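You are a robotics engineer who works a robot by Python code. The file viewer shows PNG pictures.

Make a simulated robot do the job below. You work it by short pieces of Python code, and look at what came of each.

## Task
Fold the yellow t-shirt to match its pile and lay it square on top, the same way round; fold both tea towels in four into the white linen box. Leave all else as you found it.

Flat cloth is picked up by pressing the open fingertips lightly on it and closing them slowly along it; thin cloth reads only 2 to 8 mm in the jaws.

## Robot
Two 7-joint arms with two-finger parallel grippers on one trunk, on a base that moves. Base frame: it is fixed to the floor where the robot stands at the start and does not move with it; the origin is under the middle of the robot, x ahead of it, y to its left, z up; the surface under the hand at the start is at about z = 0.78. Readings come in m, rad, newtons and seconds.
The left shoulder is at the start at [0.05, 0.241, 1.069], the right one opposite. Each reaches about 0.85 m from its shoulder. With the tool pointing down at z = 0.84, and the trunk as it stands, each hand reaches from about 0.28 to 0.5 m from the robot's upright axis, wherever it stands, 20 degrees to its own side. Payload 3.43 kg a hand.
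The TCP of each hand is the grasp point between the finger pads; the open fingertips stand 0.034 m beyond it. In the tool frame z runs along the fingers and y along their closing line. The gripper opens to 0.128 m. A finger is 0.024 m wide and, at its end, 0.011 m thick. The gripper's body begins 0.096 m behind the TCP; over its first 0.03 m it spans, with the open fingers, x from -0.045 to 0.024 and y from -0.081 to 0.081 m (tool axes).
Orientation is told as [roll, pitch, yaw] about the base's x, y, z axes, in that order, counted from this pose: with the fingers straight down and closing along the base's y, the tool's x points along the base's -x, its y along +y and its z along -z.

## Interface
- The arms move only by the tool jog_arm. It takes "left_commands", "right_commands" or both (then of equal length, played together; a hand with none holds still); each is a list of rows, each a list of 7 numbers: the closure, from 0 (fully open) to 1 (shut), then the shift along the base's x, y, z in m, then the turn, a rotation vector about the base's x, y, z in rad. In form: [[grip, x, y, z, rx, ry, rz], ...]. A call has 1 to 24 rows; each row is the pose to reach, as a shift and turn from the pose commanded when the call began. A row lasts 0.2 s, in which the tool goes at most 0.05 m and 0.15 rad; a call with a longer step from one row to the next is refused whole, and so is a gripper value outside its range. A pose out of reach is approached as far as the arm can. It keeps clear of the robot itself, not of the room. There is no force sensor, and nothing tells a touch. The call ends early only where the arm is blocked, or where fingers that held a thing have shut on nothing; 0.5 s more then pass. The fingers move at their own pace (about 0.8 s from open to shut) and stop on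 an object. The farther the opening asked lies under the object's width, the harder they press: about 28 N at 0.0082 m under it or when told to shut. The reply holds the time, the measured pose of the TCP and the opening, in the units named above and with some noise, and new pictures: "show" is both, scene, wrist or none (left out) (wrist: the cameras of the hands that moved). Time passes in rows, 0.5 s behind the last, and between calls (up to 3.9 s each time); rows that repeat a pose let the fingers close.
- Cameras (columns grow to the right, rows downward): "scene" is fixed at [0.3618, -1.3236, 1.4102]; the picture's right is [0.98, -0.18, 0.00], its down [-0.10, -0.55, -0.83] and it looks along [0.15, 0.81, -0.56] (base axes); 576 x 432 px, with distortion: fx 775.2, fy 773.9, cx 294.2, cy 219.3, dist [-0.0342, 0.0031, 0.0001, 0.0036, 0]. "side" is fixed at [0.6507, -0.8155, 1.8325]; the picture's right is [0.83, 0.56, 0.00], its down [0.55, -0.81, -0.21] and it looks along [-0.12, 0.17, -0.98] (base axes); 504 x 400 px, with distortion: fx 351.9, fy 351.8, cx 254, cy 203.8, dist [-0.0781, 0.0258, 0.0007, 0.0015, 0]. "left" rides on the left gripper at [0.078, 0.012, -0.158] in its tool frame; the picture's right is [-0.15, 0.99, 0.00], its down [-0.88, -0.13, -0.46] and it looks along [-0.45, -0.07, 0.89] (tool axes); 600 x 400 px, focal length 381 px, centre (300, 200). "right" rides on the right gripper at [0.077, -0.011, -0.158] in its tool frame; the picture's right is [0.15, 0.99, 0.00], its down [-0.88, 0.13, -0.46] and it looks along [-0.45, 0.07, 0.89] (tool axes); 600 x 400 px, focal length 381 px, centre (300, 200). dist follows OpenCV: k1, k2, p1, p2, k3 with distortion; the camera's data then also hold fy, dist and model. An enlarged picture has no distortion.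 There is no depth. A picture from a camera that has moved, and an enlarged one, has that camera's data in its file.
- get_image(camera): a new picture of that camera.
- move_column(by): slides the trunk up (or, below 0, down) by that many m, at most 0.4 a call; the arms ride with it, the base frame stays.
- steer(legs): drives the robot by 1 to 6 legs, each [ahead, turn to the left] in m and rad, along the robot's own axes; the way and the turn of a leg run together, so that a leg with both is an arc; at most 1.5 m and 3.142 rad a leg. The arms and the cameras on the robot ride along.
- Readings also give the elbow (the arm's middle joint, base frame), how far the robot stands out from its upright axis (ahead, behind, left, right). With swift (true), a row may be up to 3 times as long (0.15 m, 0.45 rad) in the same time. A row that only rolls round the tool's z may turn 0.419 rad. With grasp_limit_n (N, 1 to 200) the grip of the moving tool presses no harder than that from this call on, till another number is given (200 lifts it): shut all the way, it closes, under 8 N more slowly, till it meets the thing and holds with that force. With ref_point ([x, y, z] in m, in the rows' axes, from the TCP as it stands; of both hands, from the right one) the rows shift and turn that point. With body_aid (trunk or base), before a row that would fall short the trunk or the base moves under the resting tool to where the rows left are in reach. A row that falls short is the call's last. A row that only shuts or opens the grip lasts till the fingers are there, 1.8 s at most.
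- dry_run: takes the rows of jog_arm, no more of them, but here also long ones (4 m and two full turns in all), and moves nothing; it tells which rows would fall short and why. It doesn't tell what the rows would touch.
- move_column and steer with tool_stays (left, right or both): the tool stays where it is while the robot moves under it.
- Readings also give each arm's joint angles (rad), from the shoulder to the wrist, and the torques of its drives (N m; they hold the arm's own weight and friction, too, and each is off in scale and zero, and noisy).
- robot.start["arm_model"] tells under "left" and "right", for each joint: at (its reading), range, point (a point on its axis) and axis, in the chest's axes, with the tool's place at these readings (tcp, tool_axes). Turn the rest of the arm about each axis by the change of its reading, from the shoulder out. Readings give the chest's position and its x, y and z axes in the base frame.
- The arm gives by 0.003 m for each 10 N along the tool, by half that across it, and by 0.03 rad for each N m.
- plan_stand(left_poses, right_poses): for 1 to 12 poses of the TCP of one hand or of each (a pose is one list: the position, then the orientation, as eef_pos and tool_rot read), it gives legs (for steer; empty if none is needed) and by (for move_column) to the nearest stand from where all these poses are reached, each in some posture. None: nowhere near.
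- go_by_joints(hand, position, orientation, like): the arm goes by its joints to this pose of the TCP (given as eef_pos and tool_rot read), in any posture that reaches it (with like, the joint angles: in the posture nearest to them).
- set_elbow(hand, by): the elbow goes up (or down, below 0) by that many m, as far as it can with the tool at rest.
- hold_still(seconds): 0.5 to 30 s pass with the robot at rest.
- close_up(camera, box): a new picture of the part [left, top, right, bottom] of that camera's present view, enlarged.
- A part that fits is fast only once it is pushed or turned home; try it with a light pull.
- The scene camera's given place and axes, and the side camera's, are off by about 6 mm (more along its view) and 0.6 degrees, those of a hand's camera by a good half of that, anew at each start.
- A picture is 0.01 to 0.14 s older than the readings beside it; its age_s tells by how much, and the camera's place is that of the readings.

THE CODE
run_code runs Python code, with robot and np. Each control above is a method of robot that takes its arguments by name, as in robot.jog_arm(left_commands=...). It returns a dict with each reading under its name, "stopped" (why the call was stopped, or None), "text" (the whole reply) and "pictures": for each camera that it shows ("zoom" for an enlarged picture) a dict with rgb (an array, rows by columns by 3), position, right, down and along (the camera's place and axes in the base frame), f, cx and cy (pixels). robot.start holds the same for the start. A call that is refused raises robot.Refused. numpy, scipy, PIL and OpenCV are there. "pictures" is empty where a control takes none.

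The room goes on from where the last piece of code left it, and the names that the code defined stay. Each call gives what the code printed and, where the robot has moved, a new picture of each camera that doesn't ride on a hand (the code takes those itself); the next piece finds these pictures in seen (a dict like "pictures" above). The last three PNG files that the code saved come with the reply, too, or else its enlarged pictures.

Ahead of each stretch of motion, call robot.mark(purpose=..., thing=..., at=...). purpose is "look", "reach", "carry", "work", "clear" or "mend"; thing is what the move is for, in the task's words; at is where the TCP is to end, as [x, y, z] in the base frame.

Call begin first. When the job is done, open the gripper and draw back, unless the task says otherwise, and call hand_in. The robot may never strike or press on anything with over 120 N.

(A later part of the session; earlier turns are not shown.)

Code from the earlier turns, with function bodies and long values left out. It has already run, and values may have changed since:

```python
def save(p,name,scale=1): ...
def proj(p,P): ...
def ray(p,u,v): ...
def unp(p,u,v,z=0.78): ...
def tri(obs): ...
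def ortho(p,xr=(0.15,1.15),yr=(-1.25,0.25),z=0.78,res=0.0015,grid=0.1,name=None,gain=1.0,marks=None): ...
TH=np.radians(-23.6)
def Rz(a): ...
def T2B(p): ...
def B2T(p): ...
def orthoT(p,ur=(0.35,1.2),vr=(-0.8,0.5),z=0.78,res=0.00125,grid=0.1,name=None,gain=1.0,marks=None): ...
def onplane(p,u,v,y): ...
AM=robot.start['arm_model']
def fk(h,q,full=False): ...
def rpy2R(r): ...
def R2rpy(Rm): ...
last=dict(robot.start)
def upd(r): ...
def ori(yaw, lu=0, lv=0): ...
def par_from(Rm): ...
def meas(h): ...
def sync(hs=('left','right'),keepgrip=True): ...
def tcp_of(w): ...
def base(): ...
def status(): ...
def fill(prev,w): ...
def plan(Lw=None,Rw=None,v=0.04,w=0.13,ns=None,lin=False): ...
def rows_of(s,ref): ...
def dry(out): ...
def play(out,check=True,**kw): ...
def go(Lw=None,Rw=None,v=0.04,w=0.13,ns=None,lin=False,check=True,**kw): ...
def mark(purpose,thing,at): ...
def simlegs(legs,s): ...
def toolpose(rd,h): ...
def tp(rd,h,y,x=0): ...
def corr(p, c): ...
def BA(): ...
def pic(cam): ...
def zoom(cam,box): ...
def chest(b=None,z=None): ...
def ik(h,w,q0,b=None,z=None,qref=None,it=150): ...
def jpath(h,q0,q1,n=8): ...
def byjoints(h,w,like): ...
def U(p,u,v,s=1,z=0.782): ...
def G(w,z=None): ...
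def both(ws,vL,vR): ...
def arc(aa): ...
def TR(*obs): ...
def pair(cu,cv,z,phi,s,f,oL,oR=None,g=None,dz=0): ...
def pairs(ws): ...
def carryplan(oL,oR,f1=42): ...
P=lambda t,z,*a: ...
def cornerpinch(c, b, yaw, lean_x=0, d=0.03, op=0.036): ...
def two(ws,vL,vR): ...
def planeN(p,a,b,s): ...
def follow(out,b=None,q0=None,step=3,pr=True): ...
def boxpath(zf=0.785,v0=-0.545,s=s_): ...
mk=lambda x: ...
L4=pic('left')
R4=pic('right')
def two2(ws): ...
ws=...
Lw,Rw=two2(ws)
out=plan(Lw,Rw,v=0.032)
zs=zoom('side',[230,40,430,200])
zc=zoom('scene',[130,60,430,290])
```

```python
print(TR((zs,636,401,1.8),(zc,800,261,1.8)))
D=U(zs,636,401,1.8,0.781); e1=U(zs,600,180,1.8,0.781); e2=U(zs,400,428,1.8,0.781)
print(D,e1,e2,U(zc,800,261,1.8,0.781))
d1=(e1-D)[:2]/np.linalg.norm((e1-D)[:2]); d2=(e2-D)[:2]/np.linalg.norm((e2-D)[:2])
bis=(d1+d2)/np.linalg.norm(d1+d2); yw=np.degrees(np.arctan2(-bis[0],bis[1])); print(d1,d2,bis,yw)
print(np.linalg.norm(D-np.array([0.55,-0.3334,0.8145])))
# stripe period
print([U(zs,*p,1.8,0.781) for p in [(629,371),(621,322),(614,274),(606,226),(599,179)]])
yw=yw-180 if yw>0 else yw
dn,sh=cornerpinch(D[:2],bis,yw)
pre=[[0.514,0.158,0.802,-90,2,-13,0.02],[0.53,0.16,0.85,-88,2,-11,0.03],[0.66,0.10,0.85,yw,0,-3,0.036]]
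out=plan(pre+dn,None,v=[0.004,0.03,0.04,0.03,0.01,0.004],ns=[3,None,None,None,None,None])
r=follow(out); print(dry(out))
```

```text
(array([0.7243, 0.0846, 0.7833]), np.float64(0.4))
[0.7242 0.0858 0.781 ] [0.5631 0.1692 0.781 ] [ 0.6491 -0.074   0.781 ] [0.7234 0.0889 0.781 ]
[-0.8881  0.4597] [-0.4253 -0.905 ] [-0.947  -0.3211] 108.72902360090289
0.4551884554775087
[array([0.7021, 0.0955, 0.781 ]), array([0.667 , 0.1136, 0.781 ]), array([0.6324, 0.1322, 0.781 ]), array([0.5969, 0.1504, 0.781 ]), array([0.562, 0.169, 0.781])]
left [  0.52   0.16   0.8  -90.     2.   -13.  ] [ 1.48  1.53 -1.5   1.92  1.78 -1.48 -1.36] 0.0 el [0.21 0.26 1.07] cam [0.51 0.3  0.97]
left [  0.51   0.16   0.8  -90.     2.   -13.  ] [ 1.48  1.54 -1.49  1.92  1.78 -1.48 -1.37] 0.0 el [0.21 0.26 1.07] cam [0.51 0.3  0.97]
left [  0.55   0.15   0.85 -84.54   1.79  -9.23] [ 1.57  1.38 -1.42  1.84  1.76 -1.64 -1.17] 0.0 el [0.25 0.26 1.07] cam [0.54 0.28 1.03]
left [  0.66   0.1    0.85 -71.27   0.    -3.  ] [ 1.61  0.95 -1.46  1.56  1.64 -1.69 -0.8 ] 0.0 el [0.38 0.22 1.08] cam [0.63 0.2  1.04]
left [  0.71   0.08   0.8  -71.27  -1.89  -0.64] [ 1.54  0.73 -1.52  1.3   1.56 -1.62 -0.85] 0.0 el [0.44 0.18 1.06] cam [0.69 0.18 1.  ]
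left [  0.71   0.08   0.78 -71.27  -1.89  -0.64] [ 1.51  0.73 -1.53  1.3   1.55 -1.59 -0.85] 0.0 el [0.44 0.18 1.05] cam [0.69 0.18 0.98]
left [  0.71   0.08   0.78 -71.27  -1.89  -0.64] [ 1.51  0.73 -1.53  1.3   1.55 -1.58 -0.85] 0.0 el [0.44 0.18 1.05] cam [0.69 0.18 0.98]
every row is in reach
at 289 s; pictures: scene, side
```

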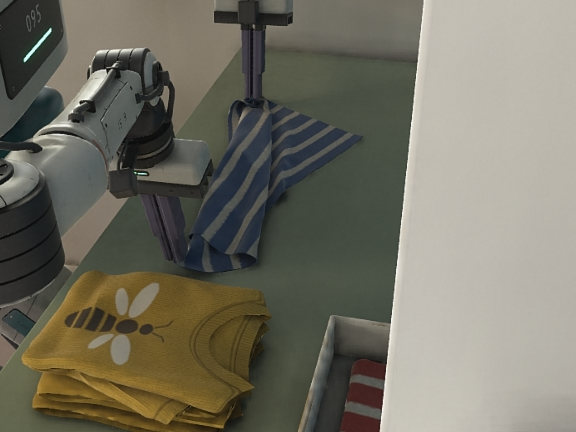

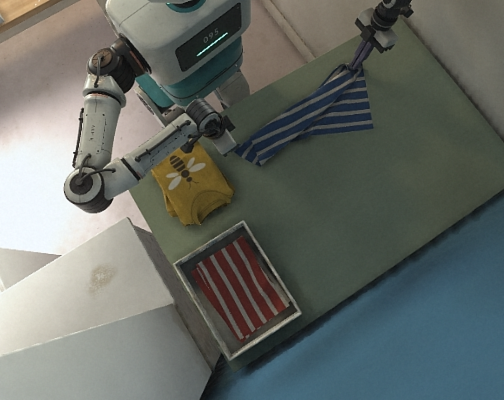

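```python
D=np.array([0.7243,0.085])
dn,sh=cornerpinch(D,bis,yw)
mark('reach','blue tea towel, corner of the long edge',[0.697,0.076,0.813])
go(pre+dn[:1],None,v=[0.004,0.03,0.04,0.03],ns=[3,None,None,None])
status()
L5=pic('left'); save(L5,'L5.png',1.8)
zc=zoom('scene',[200,80,400,230]); save(zc,'zc.png',1.8)
```

```text
t 292.0 base [ 0.219 -0.292  9.677] chest z 1.0689 stopped None
left tip [  0.7127   0.0824   0.8002 -71.2291  -2.0962  -0.9545   0.0342] err [-0.0003  0.0012  0.0002] elbow [0.44 0.18 1.06] q [1.548, 0.731, -1.531, 1.295, 1.578, -1.618, -0.852]
right tip [ 0.55   -0.3331  0.8149 90.0408  2.1293 13.1827  0.0018] err [-0.     -0.0001 -0.0001] elbow [ 0.57 -0.69  1.1 ] q [1.74, 0.808, -1.709, 2.389, 1.56, -1.257, 0.187]
at 292 s; pictures: scene, side, L5.png, zc.png
```

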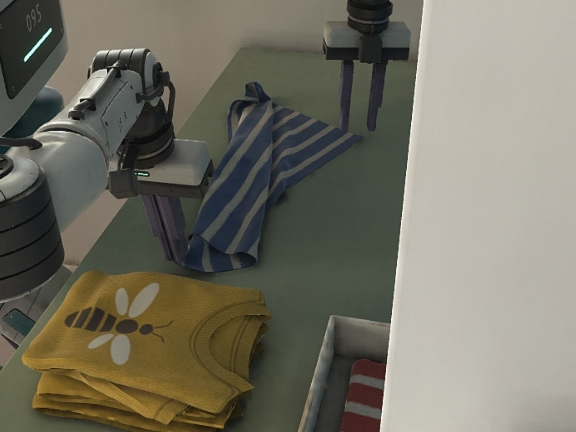

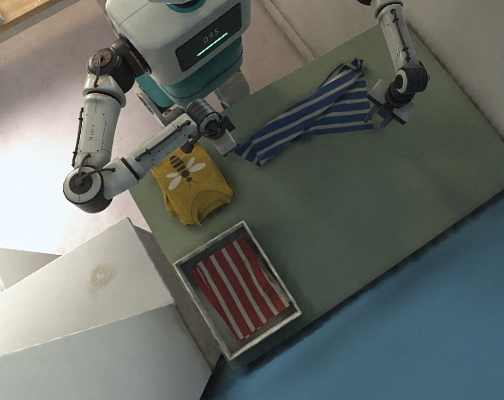

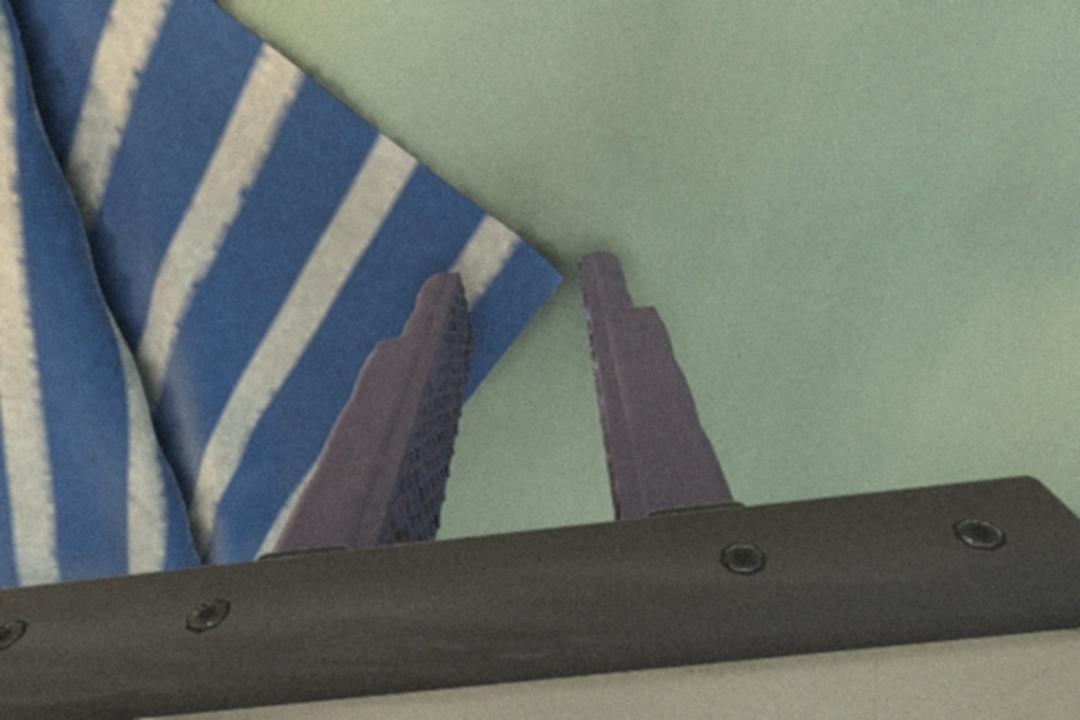

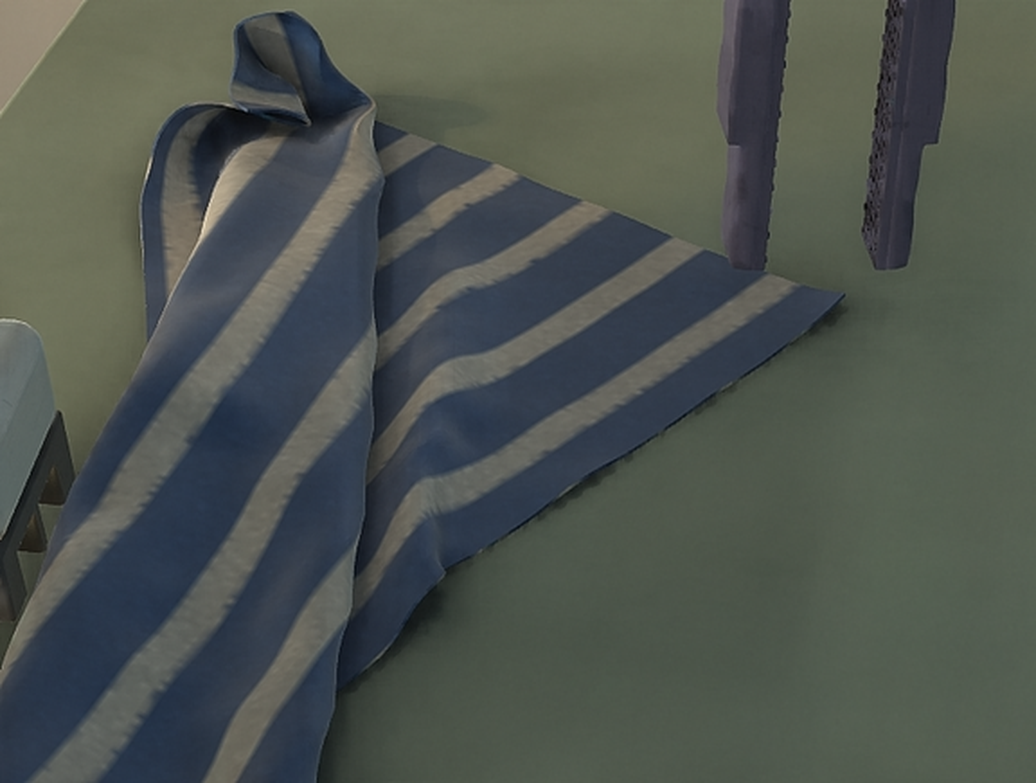

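```python
go(dn[1:]+sh,None,ns=[2,2,6,1,1],lin=True)
status()
zl=zoom('left',[190,80,410,230]); save(zl,'zl.png',1.5)
Lw=[[0.70,0.075,0.90,-76,7,-8,0],[0.725,0.08,1.06,-84,20,-20],[0.75,0.085,1.17,-90,31,-29]]
Rw=[[0.575,-0.335,0.87,90,5,15,0],[0.67,-0.345,1.01,90,17,23],[0.75,-0.355,1.17,90,30,30]]
for a,b in zip(Lw,Rw): print(np.linalg.norm(np.array(a[:3])-np.array(b[:3])))
out=plan(Lw,Rw,v=0.035)
r=follow(out,step=4); print(dry(out))
```

```text
t 294.8 base [ 0.219 -0.292  9.677] chest z 1.0683 stopped None
left tip [  0.6977   0.0762   0.7815 -71.2205  -2.6049  -0.7041   0.0018] err [0.0008 0.0005 0.0025] elbow [0.43 0.19 1.06] q [1.536, 0.763, -1.571, 1.374, 1.583, -1.58, -0.806]
right tip [ 0.5499 -0.3332  0.8149 90.0408  2.1293 13.1827  0.0018] err [-0.0001 -0.0002 -0.0001] elbow [ 0.57 -0.69  1.1 ] q [1.742, 0.808, -1.707, 2.389, 1.562, -1.257, 0.187]
0.4296801135728765
0.4314510400960925
0.44
left [  0.7    0.08   0.78 -71.27  -2.84  -0.96] [ 1.53  0.76 -1.57  1.37  1.58 -1.58 -0.81] 0.0 el [0.43 0.19 1.06] cam [0.67 0.17 0.98]
left [  0.7    0.08   0.9  -76.     7.    -8.  ] [ 1.69  0.9  -1.43  1.49  1.7  -1.63 -0.89] 0.0 el [0.39 0.21 1.1 ] cam [0.65 0.2  1.08]
left [  0.72   0.08   1.03 -82.51  17.53 -17.76] [ 1.84  0.91 -1.29  1.33  1.83 -1.7  -1.09] 0.0 el [0.38 0.21 1.13] cam [0.65 0.23 1.18]
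left [  0.74   0.08   1.13 -87.83  26.83 -25.74] [ 1.94  0.85 -1.19  1.11  1.88 -1.71 -1.26] 0.0 el [0.39 0.2  1.15] cam [0.66 0.26 1.25]
left [  0.75   0.08   1.17 -90.    31.   -29.  ] [ 1.98  0.81 -1.16  1.    1.89 -1.71 -1.33] 0.0 el [0.4  0.2  1.17] cam [0.66 0.26 1.27]
right [ 0.55 -0.33  0.82 90.    2.   13.  ] [ 1.74  0.8  -1.71  2.38  1.57 -1.26  0.19] 0.0 el [ 0.57 -0.69  1.1 ] cam [ 0.54 -0.48  0.99]
right [ 0.57 -0.34  0.87 90.    5.   15.  ] [ 1.84  0.85 -1.61  2.34  1.7  -1.31  0.1 ] 0.0 el [ 0.56 -0.71  1.13] cam [ 0.56 -0.48  1.04]
right [ 0.65 -0.34  0.98 90.   14.33 21.33] [ 1.98  0.94 -1.47  2.16  1.82 -1.39 -0.12] 0.0 el [ 0.53 -0.73  1.15] cam [ 0.61 -0.51  1.12]
right [ 0.72 -0.35  1.1  90.   24.68 27.32] [ 2.1   0.9  -1.37  1.87  1.84 -1.45 -0.31] 0.0 el [ 0.53 -0.72  1.18] cam [ 0.65 -0.53  1.22]
right [ 0.75 -0.36  1.17 90.   30.   30.  ] [ 2.16  0.85 -1.33  1.7   1.83 -1.47 -0.4 ] 0.0 el [ 0.53 -0.71  1.19] cam [ 0.67 -0.54  1.27]
every row is in reach
at 295 s; pictures: scene, side, zl.png
```

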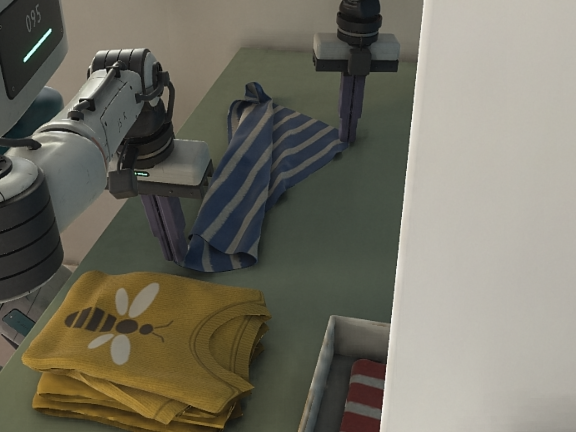

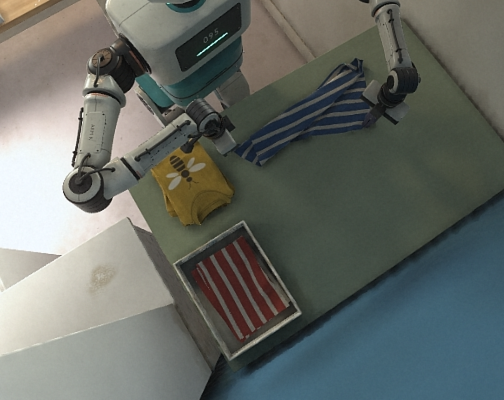

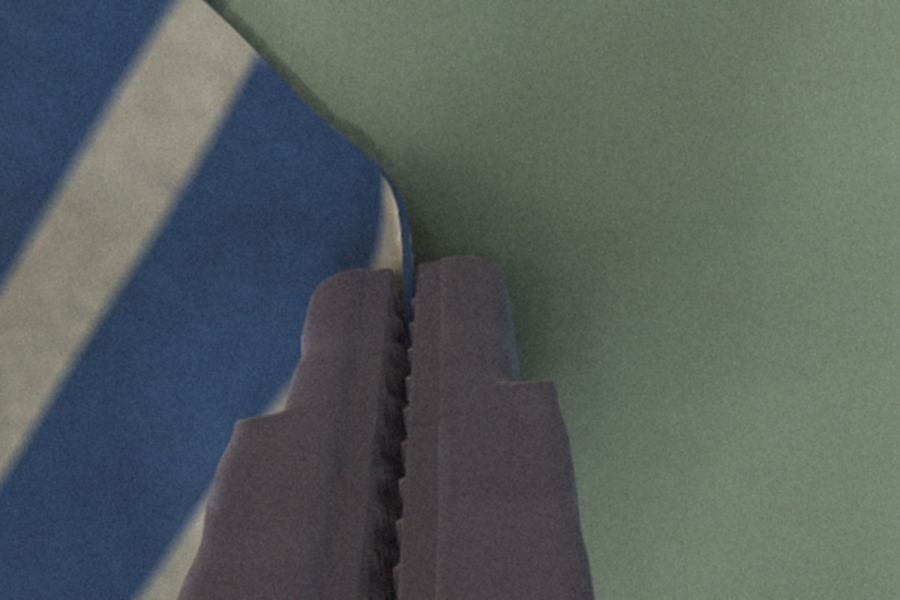

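```python
Lw=[[0.755,0.08,0.84,-76,8,-6,0],[0.785,0.08,0.94,-84,19,-14],[0.78,0.083,1.06,-88,27,-23],[0.765,0.085,1.16,-90,32,-28]]
Rw=[[0.66,-0.338,0.845,90,7,15,0],[0.755,-0.345,0.93,90,16,21],[0.775,-0.35,1.05,90,24,26],[0.765,-0.355,1.16,90,31,29]]
for a,b in zip(Lw,Rw): print(np.linalg.norm(np.array(a[:3])-np.array(b[:3])))
out=plan(Lw,Rw,v=0.035)
r=follow(out,step=5)
mark('work','blue tea towel',[0.765,0.085,1.18])
play(out)
status()
zs=zoom('side',[250,50,450,210]); save(zs,'zs.png',1.8)
zc=zoom('scene',[200,0,430,230]); save(zc,'zc.png',1.6)
L6=pic('left'); save(L6,'L6.png',1.5)
```

```text
0.4286886982415095
0.4261748467472007
0.4331443177510239
0.44
left [  0.7    0.08   0.78 -71.27  -2.84  -0.96] [ 1.53  0.76 -1.57  1.37  1.58 -1.58 -0.81] 0.0 el [0.43 0.19 1.06] cam [0.67 0.17 0.98]
left [  0.77   0.08   0.86 -77.84  10.82  -7.72] [ 1.61  0.78 -1.46  1.27  1.63 -1.49 -1.03] 0.0 el [0.43 0.19 1.08] cam [0.71 0.2  1.04]
left [  0.78   0.08   1.   -86.33  23.39 -18.76] [ 1.74  0.84 -1.3   1.22  1.77 -1.52 -1.25] 0.0 el [0.41 0.2  1.11] cam [0.71 0.24 1.14]
left [  0.77   0.08   1.14 -89.67  31.02 -27.1 ] [ 1.92  0.82 -1.18  1.04  1.87 -1.64 -1.34] 0.0 el [0.4  0.2  1.15] cam [0.68 0.26 1.24]
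left [  0.77   0.08   1.16 -90.    32.   -28.  ] [ 1.96  0.8  -1.17  1.    1.87 -1.66 -1.35] 0.0 el [0.4  0.19 1.16] cam [0.68 0.26 1.26]
right [ 0.55 -0.33  0.82 90.    2.   13.  ] [ 1.74  0.8  -1.71  2.38  1.57 -1.26  0.19] 0.0 el [ 0.57 -0.69  1.1 ] cam [ 0.54 -0.48  0.99]
right [ 0.69 -0.34  0.86 90.    8.91 16.1 ] [ 1.78  0.85 -1.66  2.04  1.63 -1.27 -0.2 ] 0.0 el [ 0.56 -0.7   1.11] cam [ 0.66 -0.49  1.02]
right [ 0.77 -0.35  0.99 90.   20.13 23.71] [ 1.92  0.88 -1.52  1.84  1.71 -1.29 -0.4 ] 0.0 el [ 0.55 -0.71  1.14] cam [ 0.71 -0.52  1.12]
right [ 0.77 -0.35  1.13 90.   29.34 28.43] [ 2.12  0.86 -1.4   1.72  1.79 -1.41 -0.43] 0.0 el [ 0.53 -0.71  1.18] cam [ 0.69 -0.53  1.24]
right [ 0.76 -0.36  1.16 90.   31.   29.  ] [ 2.16  0.84 -1.37  1.69  1.8  -1.44 -0.42] 0.0 el [ 0.53 -0.71  1.19] cam [ 0.68 -0.53  1.26]
t 298.6 base [ 0.219 -0.292  9.677] chest z 1.0687 stopped None
left tip [  0.7647   0.0854   1.1606 -89.7923  31.8906 -27.8486   0.0018] err [-0.0003  0.0004  0.0006] elbow [0.4  0.19 1.16] q [1.962, 0.798, -1.164, 1.002, 1.868, -1.67, -1.344]
right tip [ 0.7652 -0.3552  1.1606 89.8752 31.0289 28.8538  0.0018] err [ 0.0002 -0.0002  0.0006] elbow [ 0.53 -0.71  1.19] q [2.157, 0.845, -1.368, 1.693, 1.794, -1.445, -0.421]
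at 300 s; pictures: scene, side, zs.png, zc.png, L6.png
```

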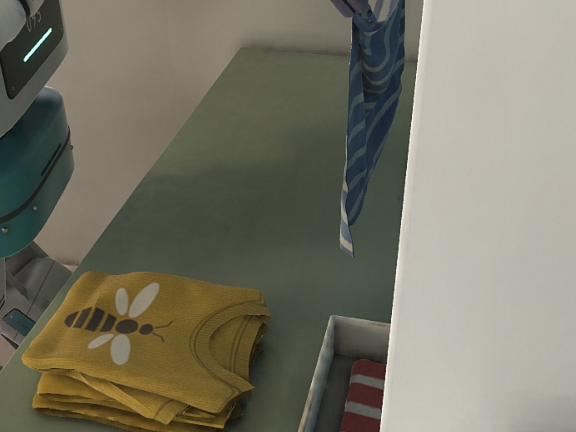

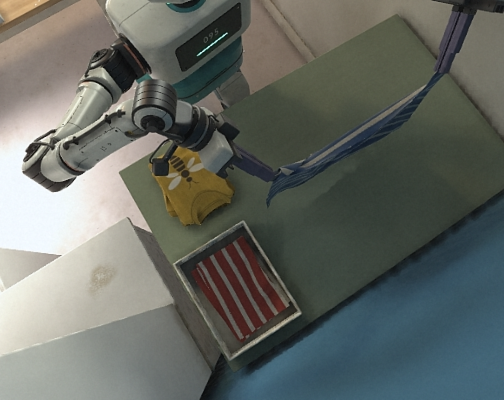

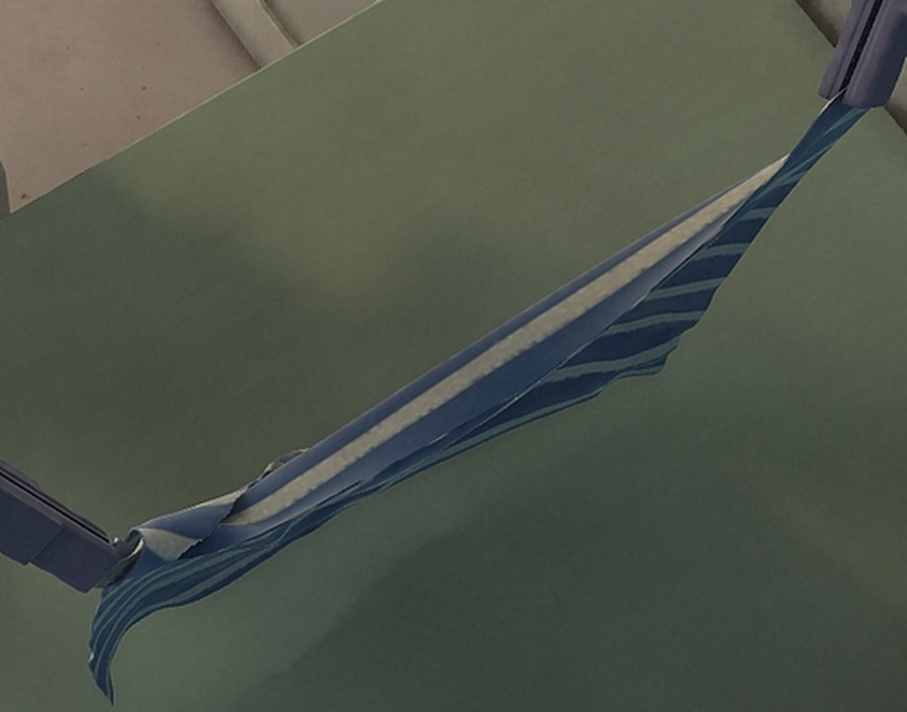

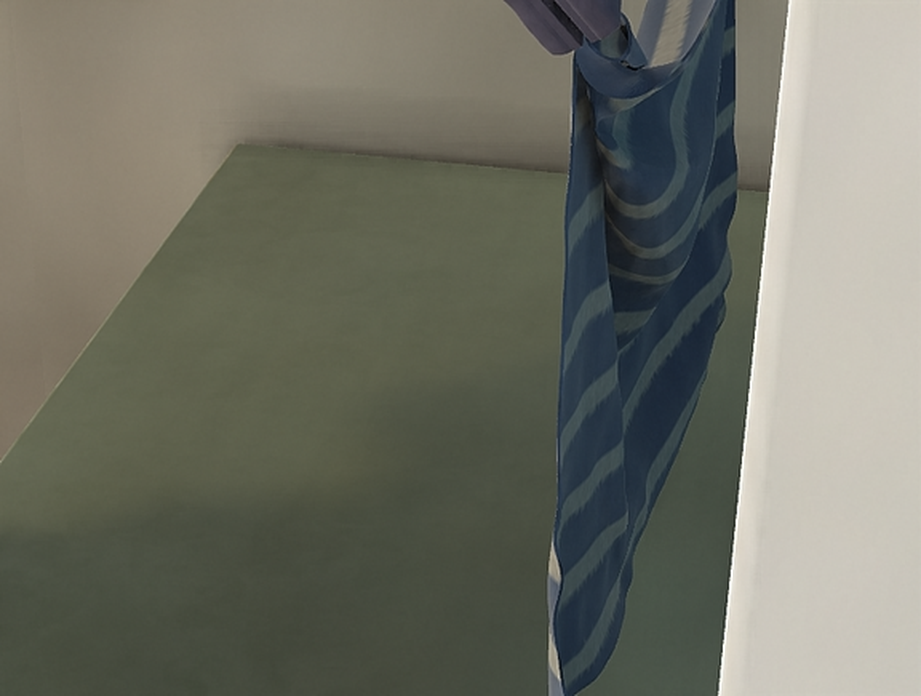

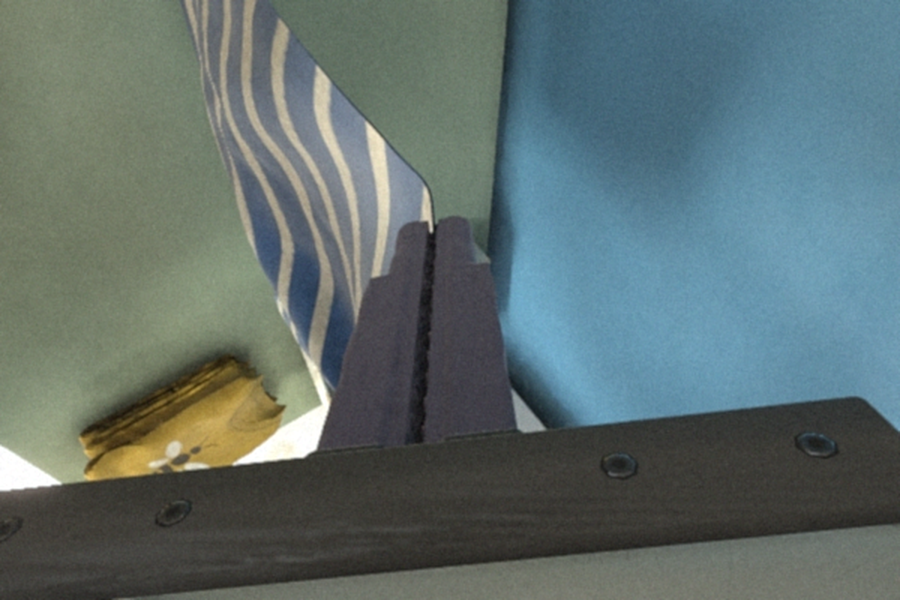

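```python
z1=zoom('side',[255,150,335,215]); save(z1,'z1.png',1.8)
z2=zoom('scene',[310,0,410,75]); save(z2,'z2.png',1.6)
R5=zoom('right',[180,0,420,220]); save(R5,'R5.png',1.8)
```

```text
at 301 s; pictures: z1.png, z2.png, R5.png
```

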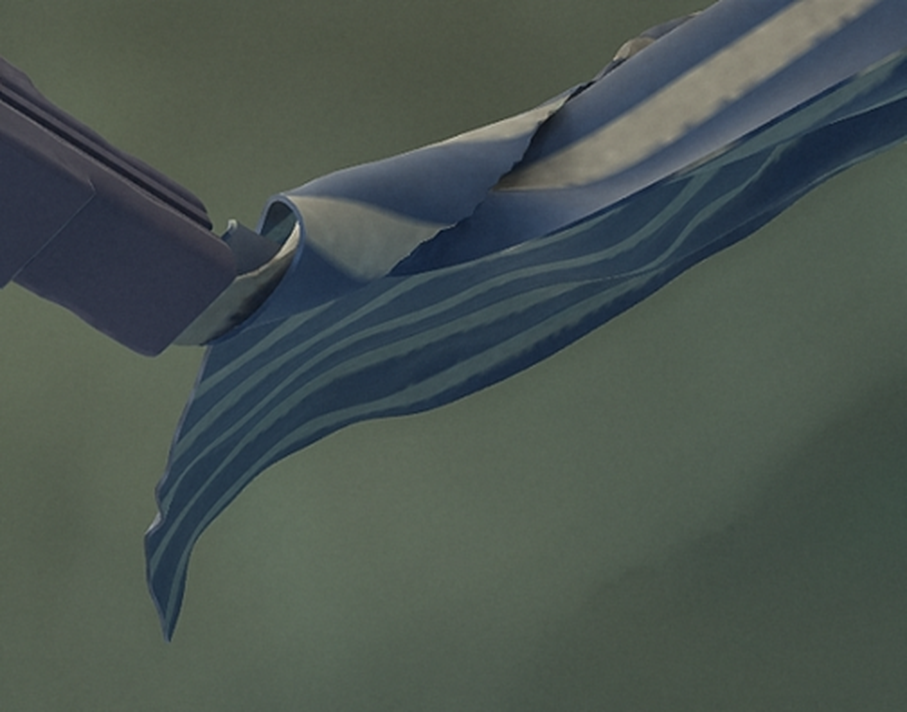

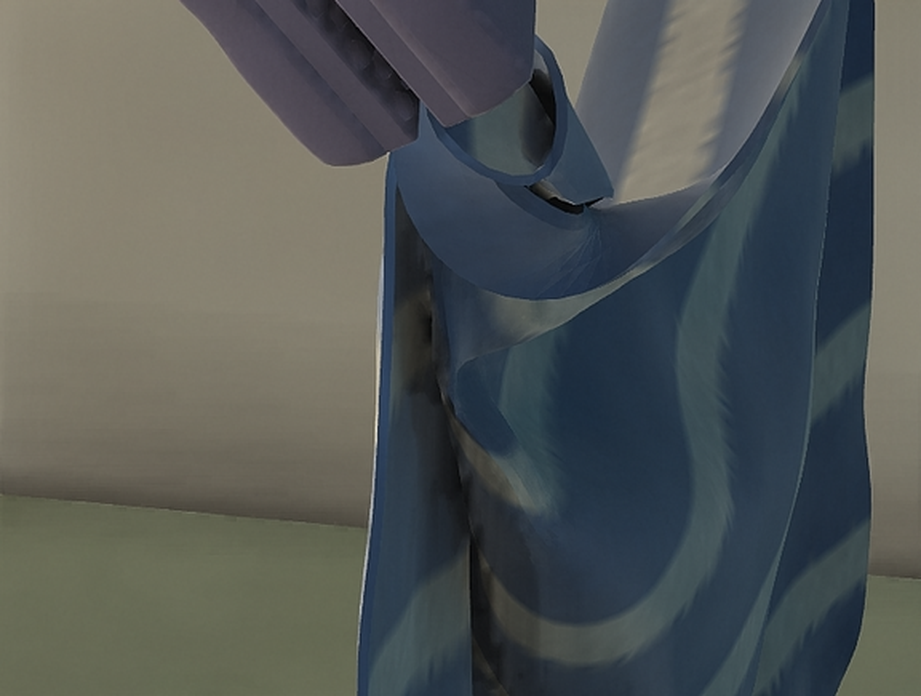

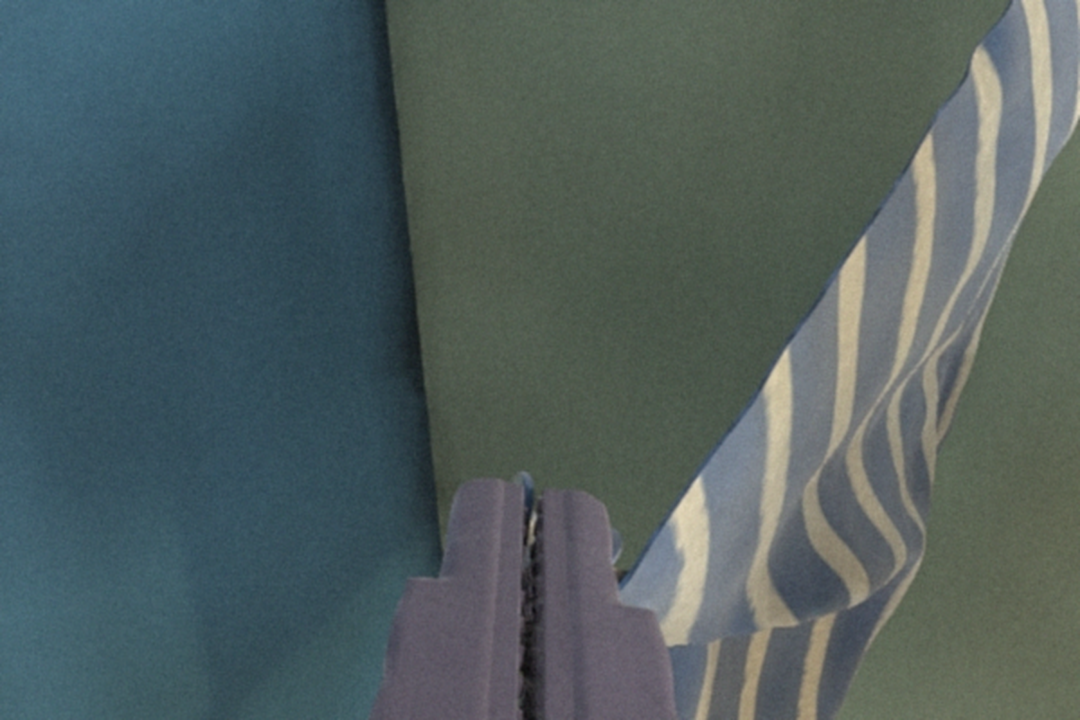

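```python
print(last["right joints allow a turn about the tool's z of"], last["left joints allow a turn about the tool's z of"])
print(AM['right']['range'] if isinstance(AM['right'],dict) and 'range' in AM['right'] else AM['right'])
zs=zoom('side',[250,50,450,210]); zc=zoom('scene',[290,60,430,270]); save(zs,'zs.png',1.8); save(zc,'zc.png',1.8)
Lf=pic('left'); Rf=pic('right'); save(Rf,'Rf.png',1.5)
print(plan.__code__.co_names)
```

```text
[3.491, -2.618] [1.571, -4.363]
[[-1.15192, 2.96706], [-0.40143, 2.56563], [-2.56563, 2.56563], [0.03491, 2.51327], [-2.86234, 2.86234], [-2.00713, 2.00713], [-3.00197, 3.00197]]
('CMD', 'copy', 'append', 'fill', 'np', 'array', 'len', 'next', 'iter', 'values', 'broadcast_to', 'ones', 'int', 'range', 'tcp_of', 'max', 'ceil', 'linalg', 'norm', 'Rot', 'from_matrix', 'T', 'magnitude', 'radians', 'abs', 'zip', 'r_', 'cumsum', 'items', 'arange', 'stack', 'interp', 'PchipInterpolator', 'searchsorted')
at 301 s; pictures: zs.png, zc.png, Rf.png
```

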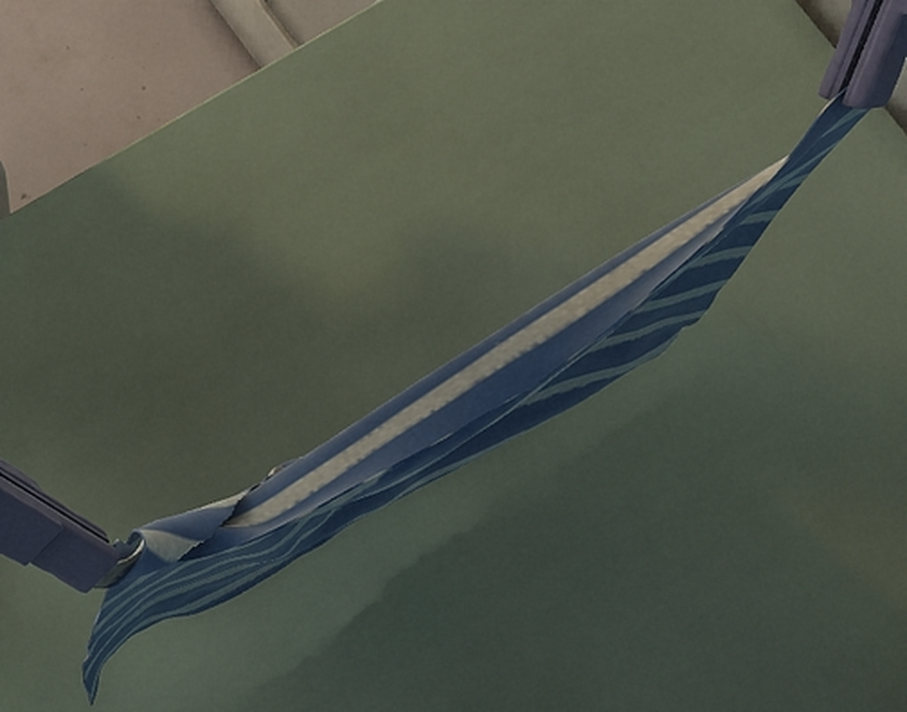

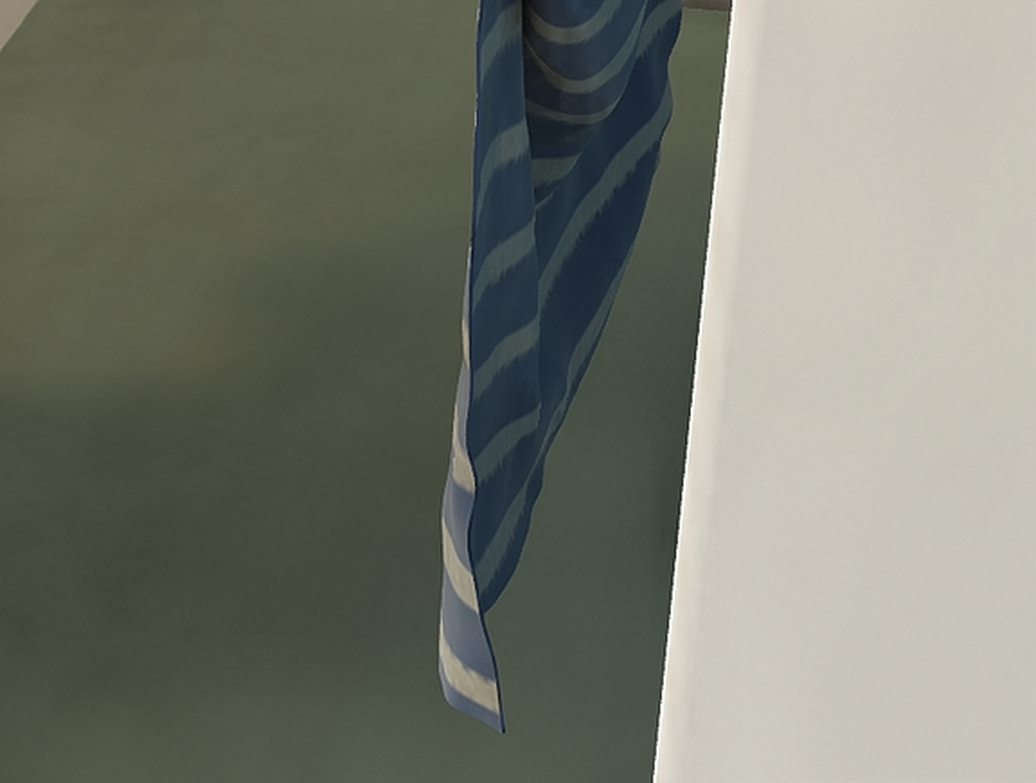

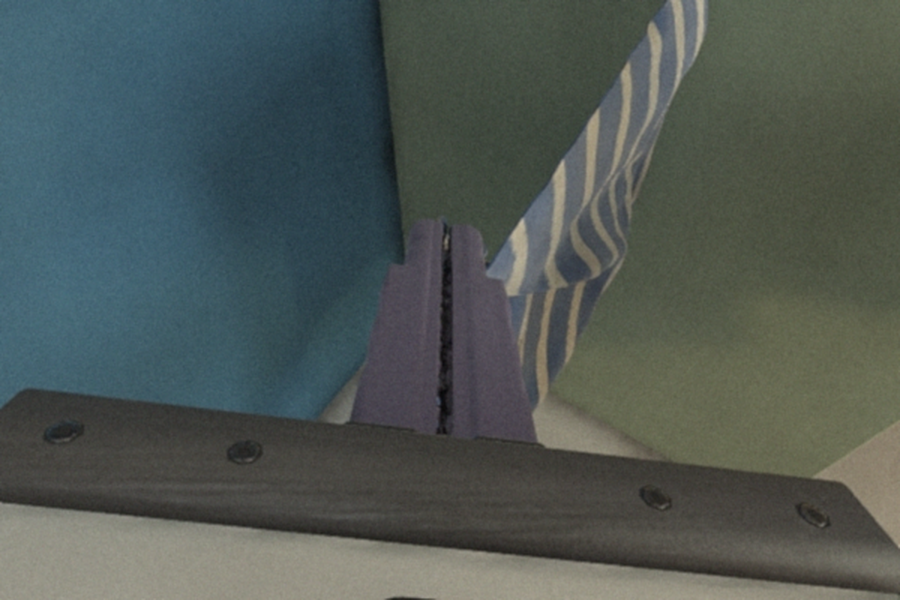

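```python
from scipy.spatial.transform import Rotation as Rot
print(tcp_of([0.75,-0.35,0.8,90,0,38,0]))
RT=Rot.from_euler('z',TH if abs(TH)<3 else np.radians(TH)).as_matrix()
def Rtab(w):
    return RT.T@tcp_of(w)[1]
print(Rtab([0.75,-0.35,0.8,90,0,38,0]).round(2))
def twist(w,b,n):
    R=Rtab(w); t=R[:,2]; ax=np.cross(b,t); ang=np.arctan2(np.linalg.norm(ax),b@t)
    n2=Rot.from_rotvec(ax/np.linalg.norm(ax)*ang).apply(n)
    y=R[:,1]
    return np.degrees(np.arctan2(np.cross(n2,y)@t,n2@y)), np.degrees(ang)
# hanging: bisector (v-z), normal -u  (tool y at yaw 90)
print(twist([0.75,-0.35,1.1,90,0,45.01,0],np.array([0,1,-1])/2**.5,np.array([-1.,0,0])))
bF=np.array([-1,1,0])/2**.5; nF=Rot.from_rotvec([0,np.pi/2,0]).apply([-1.,0,0]); print(nF)
q0=np.array(last['right_joint angles'])
for lu in [0,15,30,45]:
    for lv in [10,25,38,50]:
        w=[0.75,-0.35,0.80,90,lu,lv,0]
        r=ik('right',w,q0)
        q=r[0]; tw,sw=twist(w,bF,nF)
        avail=np.degrees(q[6]+2.93)
        print(lu,lv,q.round(2),round(float(r[1]),3),'tw',round(tw),'swing',round(sw),'avail',round(avail),'left',round(360+tw-avail))
```

```text
(array([ 0.5388, -0.6402,  0.8268]), array([[-0.3155, -0.9164,  0.2465],
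       [-0.7221,  0.4003,  0.5642],
       [-0.6157,  0.    , -0.788 ]]))
[[-0.   -1.    0.  ]
 [-0.79  0.    0.62]
 [-0.62  0.   -0.79]]
(np.float64(3.3300656129102275e-15), np.float64(0.009999999999994576))
[-0.  0.  1.]
0 10 [ 1.66  0.67 -1.7   1.59  1.72 -1.34 -0.49] 0.0 tw -52 swing 83 avail 140 left 169
0 25 [ 1.56  0.85 -1.63  1.66  1.82 -1.15 -0.65] 0.0 tw -60 swing 73 avail 130 left 169
0 38 [ 1.44  0.97 -1.57  1.66  1.98 -0.99 -0.87] 0.0 tw -67 swing 64 avail 118 left 175
0 50 [ 1.31  1.04 -1.51  1.63  2.21 -0.89 -1.15] 0.0 tw -73 swing 57 avail 102 left 185
15 10 [ 1.69  0.75 -1.76  1.89  1.4  -1.21 -0.22] 0.0 tw -63 swing 93 avail 155 left 141
15 25 [ 1.58  0.96 -1.69  1.95  1.46 -0.96 -0.38] 0.0 tw -72 swing 83 avail 146 left 142
15 38 [ 1.46  1.09 -1.65  1.94  1.62 -0.73 -0.62] 0.0 tw -78 swing 75 avail 132 left 150
15 50 [ 1.32  1.17 -1.6   1.89  1.96 -0.55 -1.02] 0.0 tw -84 swing 68 avail 109 left 167
30 10 [ 1.68  0.79 -1.83  2.13  0.99 -1.2   0.09] 0.0 tw -77 swing 104 avail 173 left 110
30 25 [ 1.55  1.02 -1.76  2.18  0.93 -0.9  -0.01] 0.0 tw -85 swing 93 avail 167 left 108
30 38 [ 1.43  1.16 -1.73  2.15  0.96 -0.57 -0.14] 0.0 tw -91 swing 85 avail 160 left 109
30 50 [ 1.33  1.24 -1.75  2.08  1.19 -0.25 -0.42] 0.0 tw -96 swing 78 avail 144 left 120
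45 10 [ 1.59  0.77 -1.91  2.28  0.54 -1.34  0.35] 0.0 tw -95 swing 113 avail 188 left 77
45 25 [ 1.42  1.02 -1.81  2.32  0.35 -1.    0.32] 0.0 tw -101 swing 102 avail 186 left 73
45 38 [ 1.23  1.17 -1.71  2.28  0.18 -0.65  0.37] 0.0 tw -106 swing 94 avail 189 left 65
45 50 [ 0.92  1.24 -1.46  2.18 -0.09 -0.33  0.57] 0.0 tw -110 swing 87 avail 200 left 49
at 301 s; pictures: none, as the robot has not moved
```

```python
print('B',TR((zs,92,703,1.8),(zc,503,732,1.8)))
Lw=[[0.765,0.10,1.155,-90,32,-28,0]]
Rw=[[0.765,-0.35,1.155,232,32,29,0]]
out=plan(Lw,Rw,v=0.03,w=0.14)
r=follow(out,step=6); print(dry(out))
mark('mend','blue tea towel, twisted corner',[0.765,-0.35,1.18])
play(out)
status()
zs=zoom('side',[250,50,450,210]); save(zs,'zs.png',1.8)
z1=zoom('side',[255,140,335,205]); save(z1,'z1.png',1.6)
zc=zoom('scene',[250,0,450,280]); save(zc,'zc.png',1.8)
```

```text
B (array([ 0.7773, -0.3511,  0.8632]), np.float64(0.6))
left [  0.77   0.08   1.16 -90.    32.   -28.  ] [ 1.96  0.8  -1.16  1.01  1.87 -1.67 -1.35] 0.0 el [0.4  0.19 1.16] cam [0.68 0.26 1.26]
left [  0.77   0.09   1.16 -90.    32.   -28.  ] [ 1.96  0.8  -1.16  1.    1.87 -1.67 -1.36] 0.0 el [0.4  0.19 1.16] cam [0.68 0.27 1.26]
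left [  0.76   0.1    1.16 -90.    32.   -28.  ] [ 1.95  0.81 -1.16  0.98  1.87 -1.67 -1.38] 0.0 el [0.4  0.2  1.16] cam [0.68 0.27 1.26]
left [  0.76   0.1    1.16 -90.    32.   -28.  ] [ 1.95  0.81 -1.16  0.97  1.87 -1.67 -1.39] 0.0 el [0.4  0.2  1.16] cam [0.68 0.28 1.26]
right [ 0.76 -0.36  1.16 90.   31.   29.  ] [ 2.16  0.85 -1.37  1.7   1.79 -1.44 -0.42] 0.0 el [ 0.53 -0.71  1.19] cam [ 0.68 -0.53  1.26]
right [  0.76  -0.35   1.16 137.33  31.33  29.  ] [ 2.12  0.84 -1.32  1.71  1.77 -1.46 -1.24] 0.0 el [ 0.53 -0.71  1.19] cam [ 0.74 -0.51  1.31]
right [  0.76  -0.35   1.16 184.67  31.67  29.  ] [ 2.09  0.84 -1.29  1.72  1.74 -1.47 -2.05] 0.0 el [ 0.54 -0.71  1.18] cam [ 0.75 -0.45  1.36]
right [  0.76  -0.35   1.16 232.    32.    29.  ] [ 2.06  0.83 -1.25  1.73  1.72 -1.48 -2.87] 0.0 el [ 0.54 -0.7   1.18] cam [ 0.71 -0.38  1.37]
every row is in reach
t 305.2 base [ 0.219 -0.292  9.677] chest z 1.0685 stopped None
left tip [  0.7648   0.101    1.1556 -89.7923  31.8906 -27.8486   0.0018] err [-0.0002  0.001   0.0006] elbow [0.4  0.2  1.16] q [1.953, 0.806, -1.159, 0.963, 1.861, -1.681, -1.391]
right tip [   0.7654   -0.3501    1.155  -127.9453   32.0454   29.1142    0.0018] err [ 0.0004 -0.0001 -0.    ] elbow [ 0.54 -0.7   1.18] q [2.059, 0.833, -1.251, 1.728, 1.717, -1.48, -2.868]
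at 306 s; pictures: scene, side, zs.png, z1.png, zc.png
```

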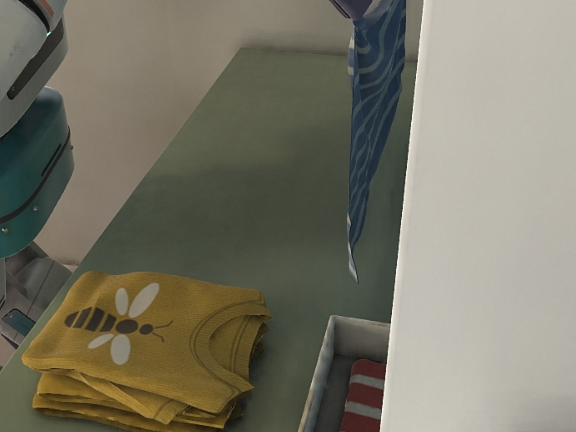

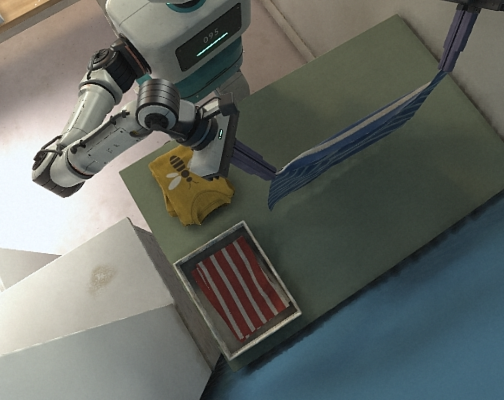

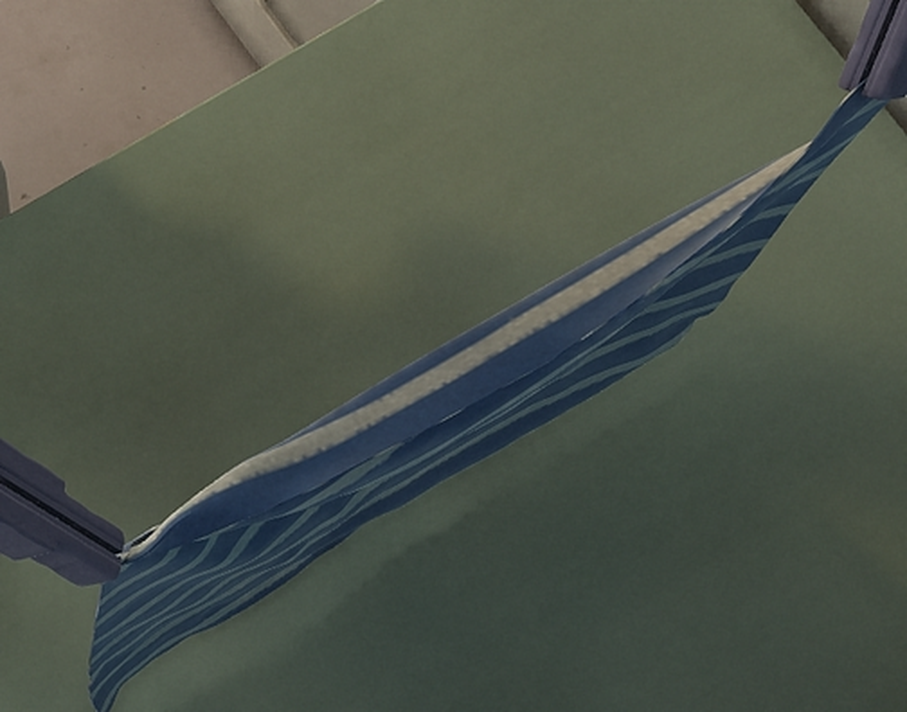

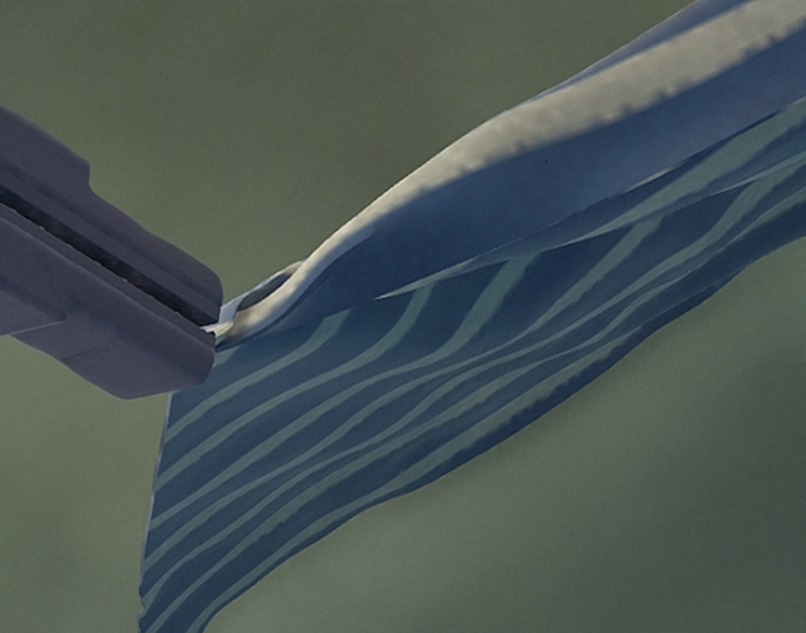

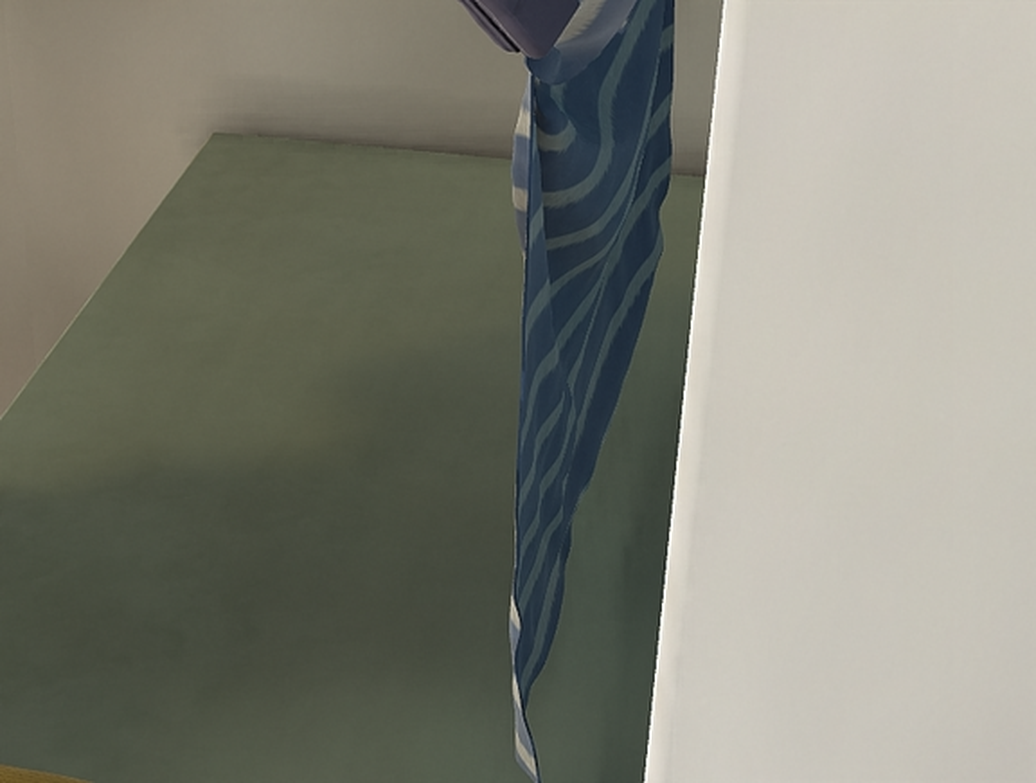

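```python
z1=zoom('side',[255,170,315,225]); save(z1,'z1.png',1.6)
z2=zoom('side',[375,70,455,145]); save(z2,'z2.png',1.6)
zc=zoom('scene',[300,0,440,300]); save(zc,'zc.png',2.4)
```

```text
at 306 s; pictures: z1.png, z2.png, zc.png
```

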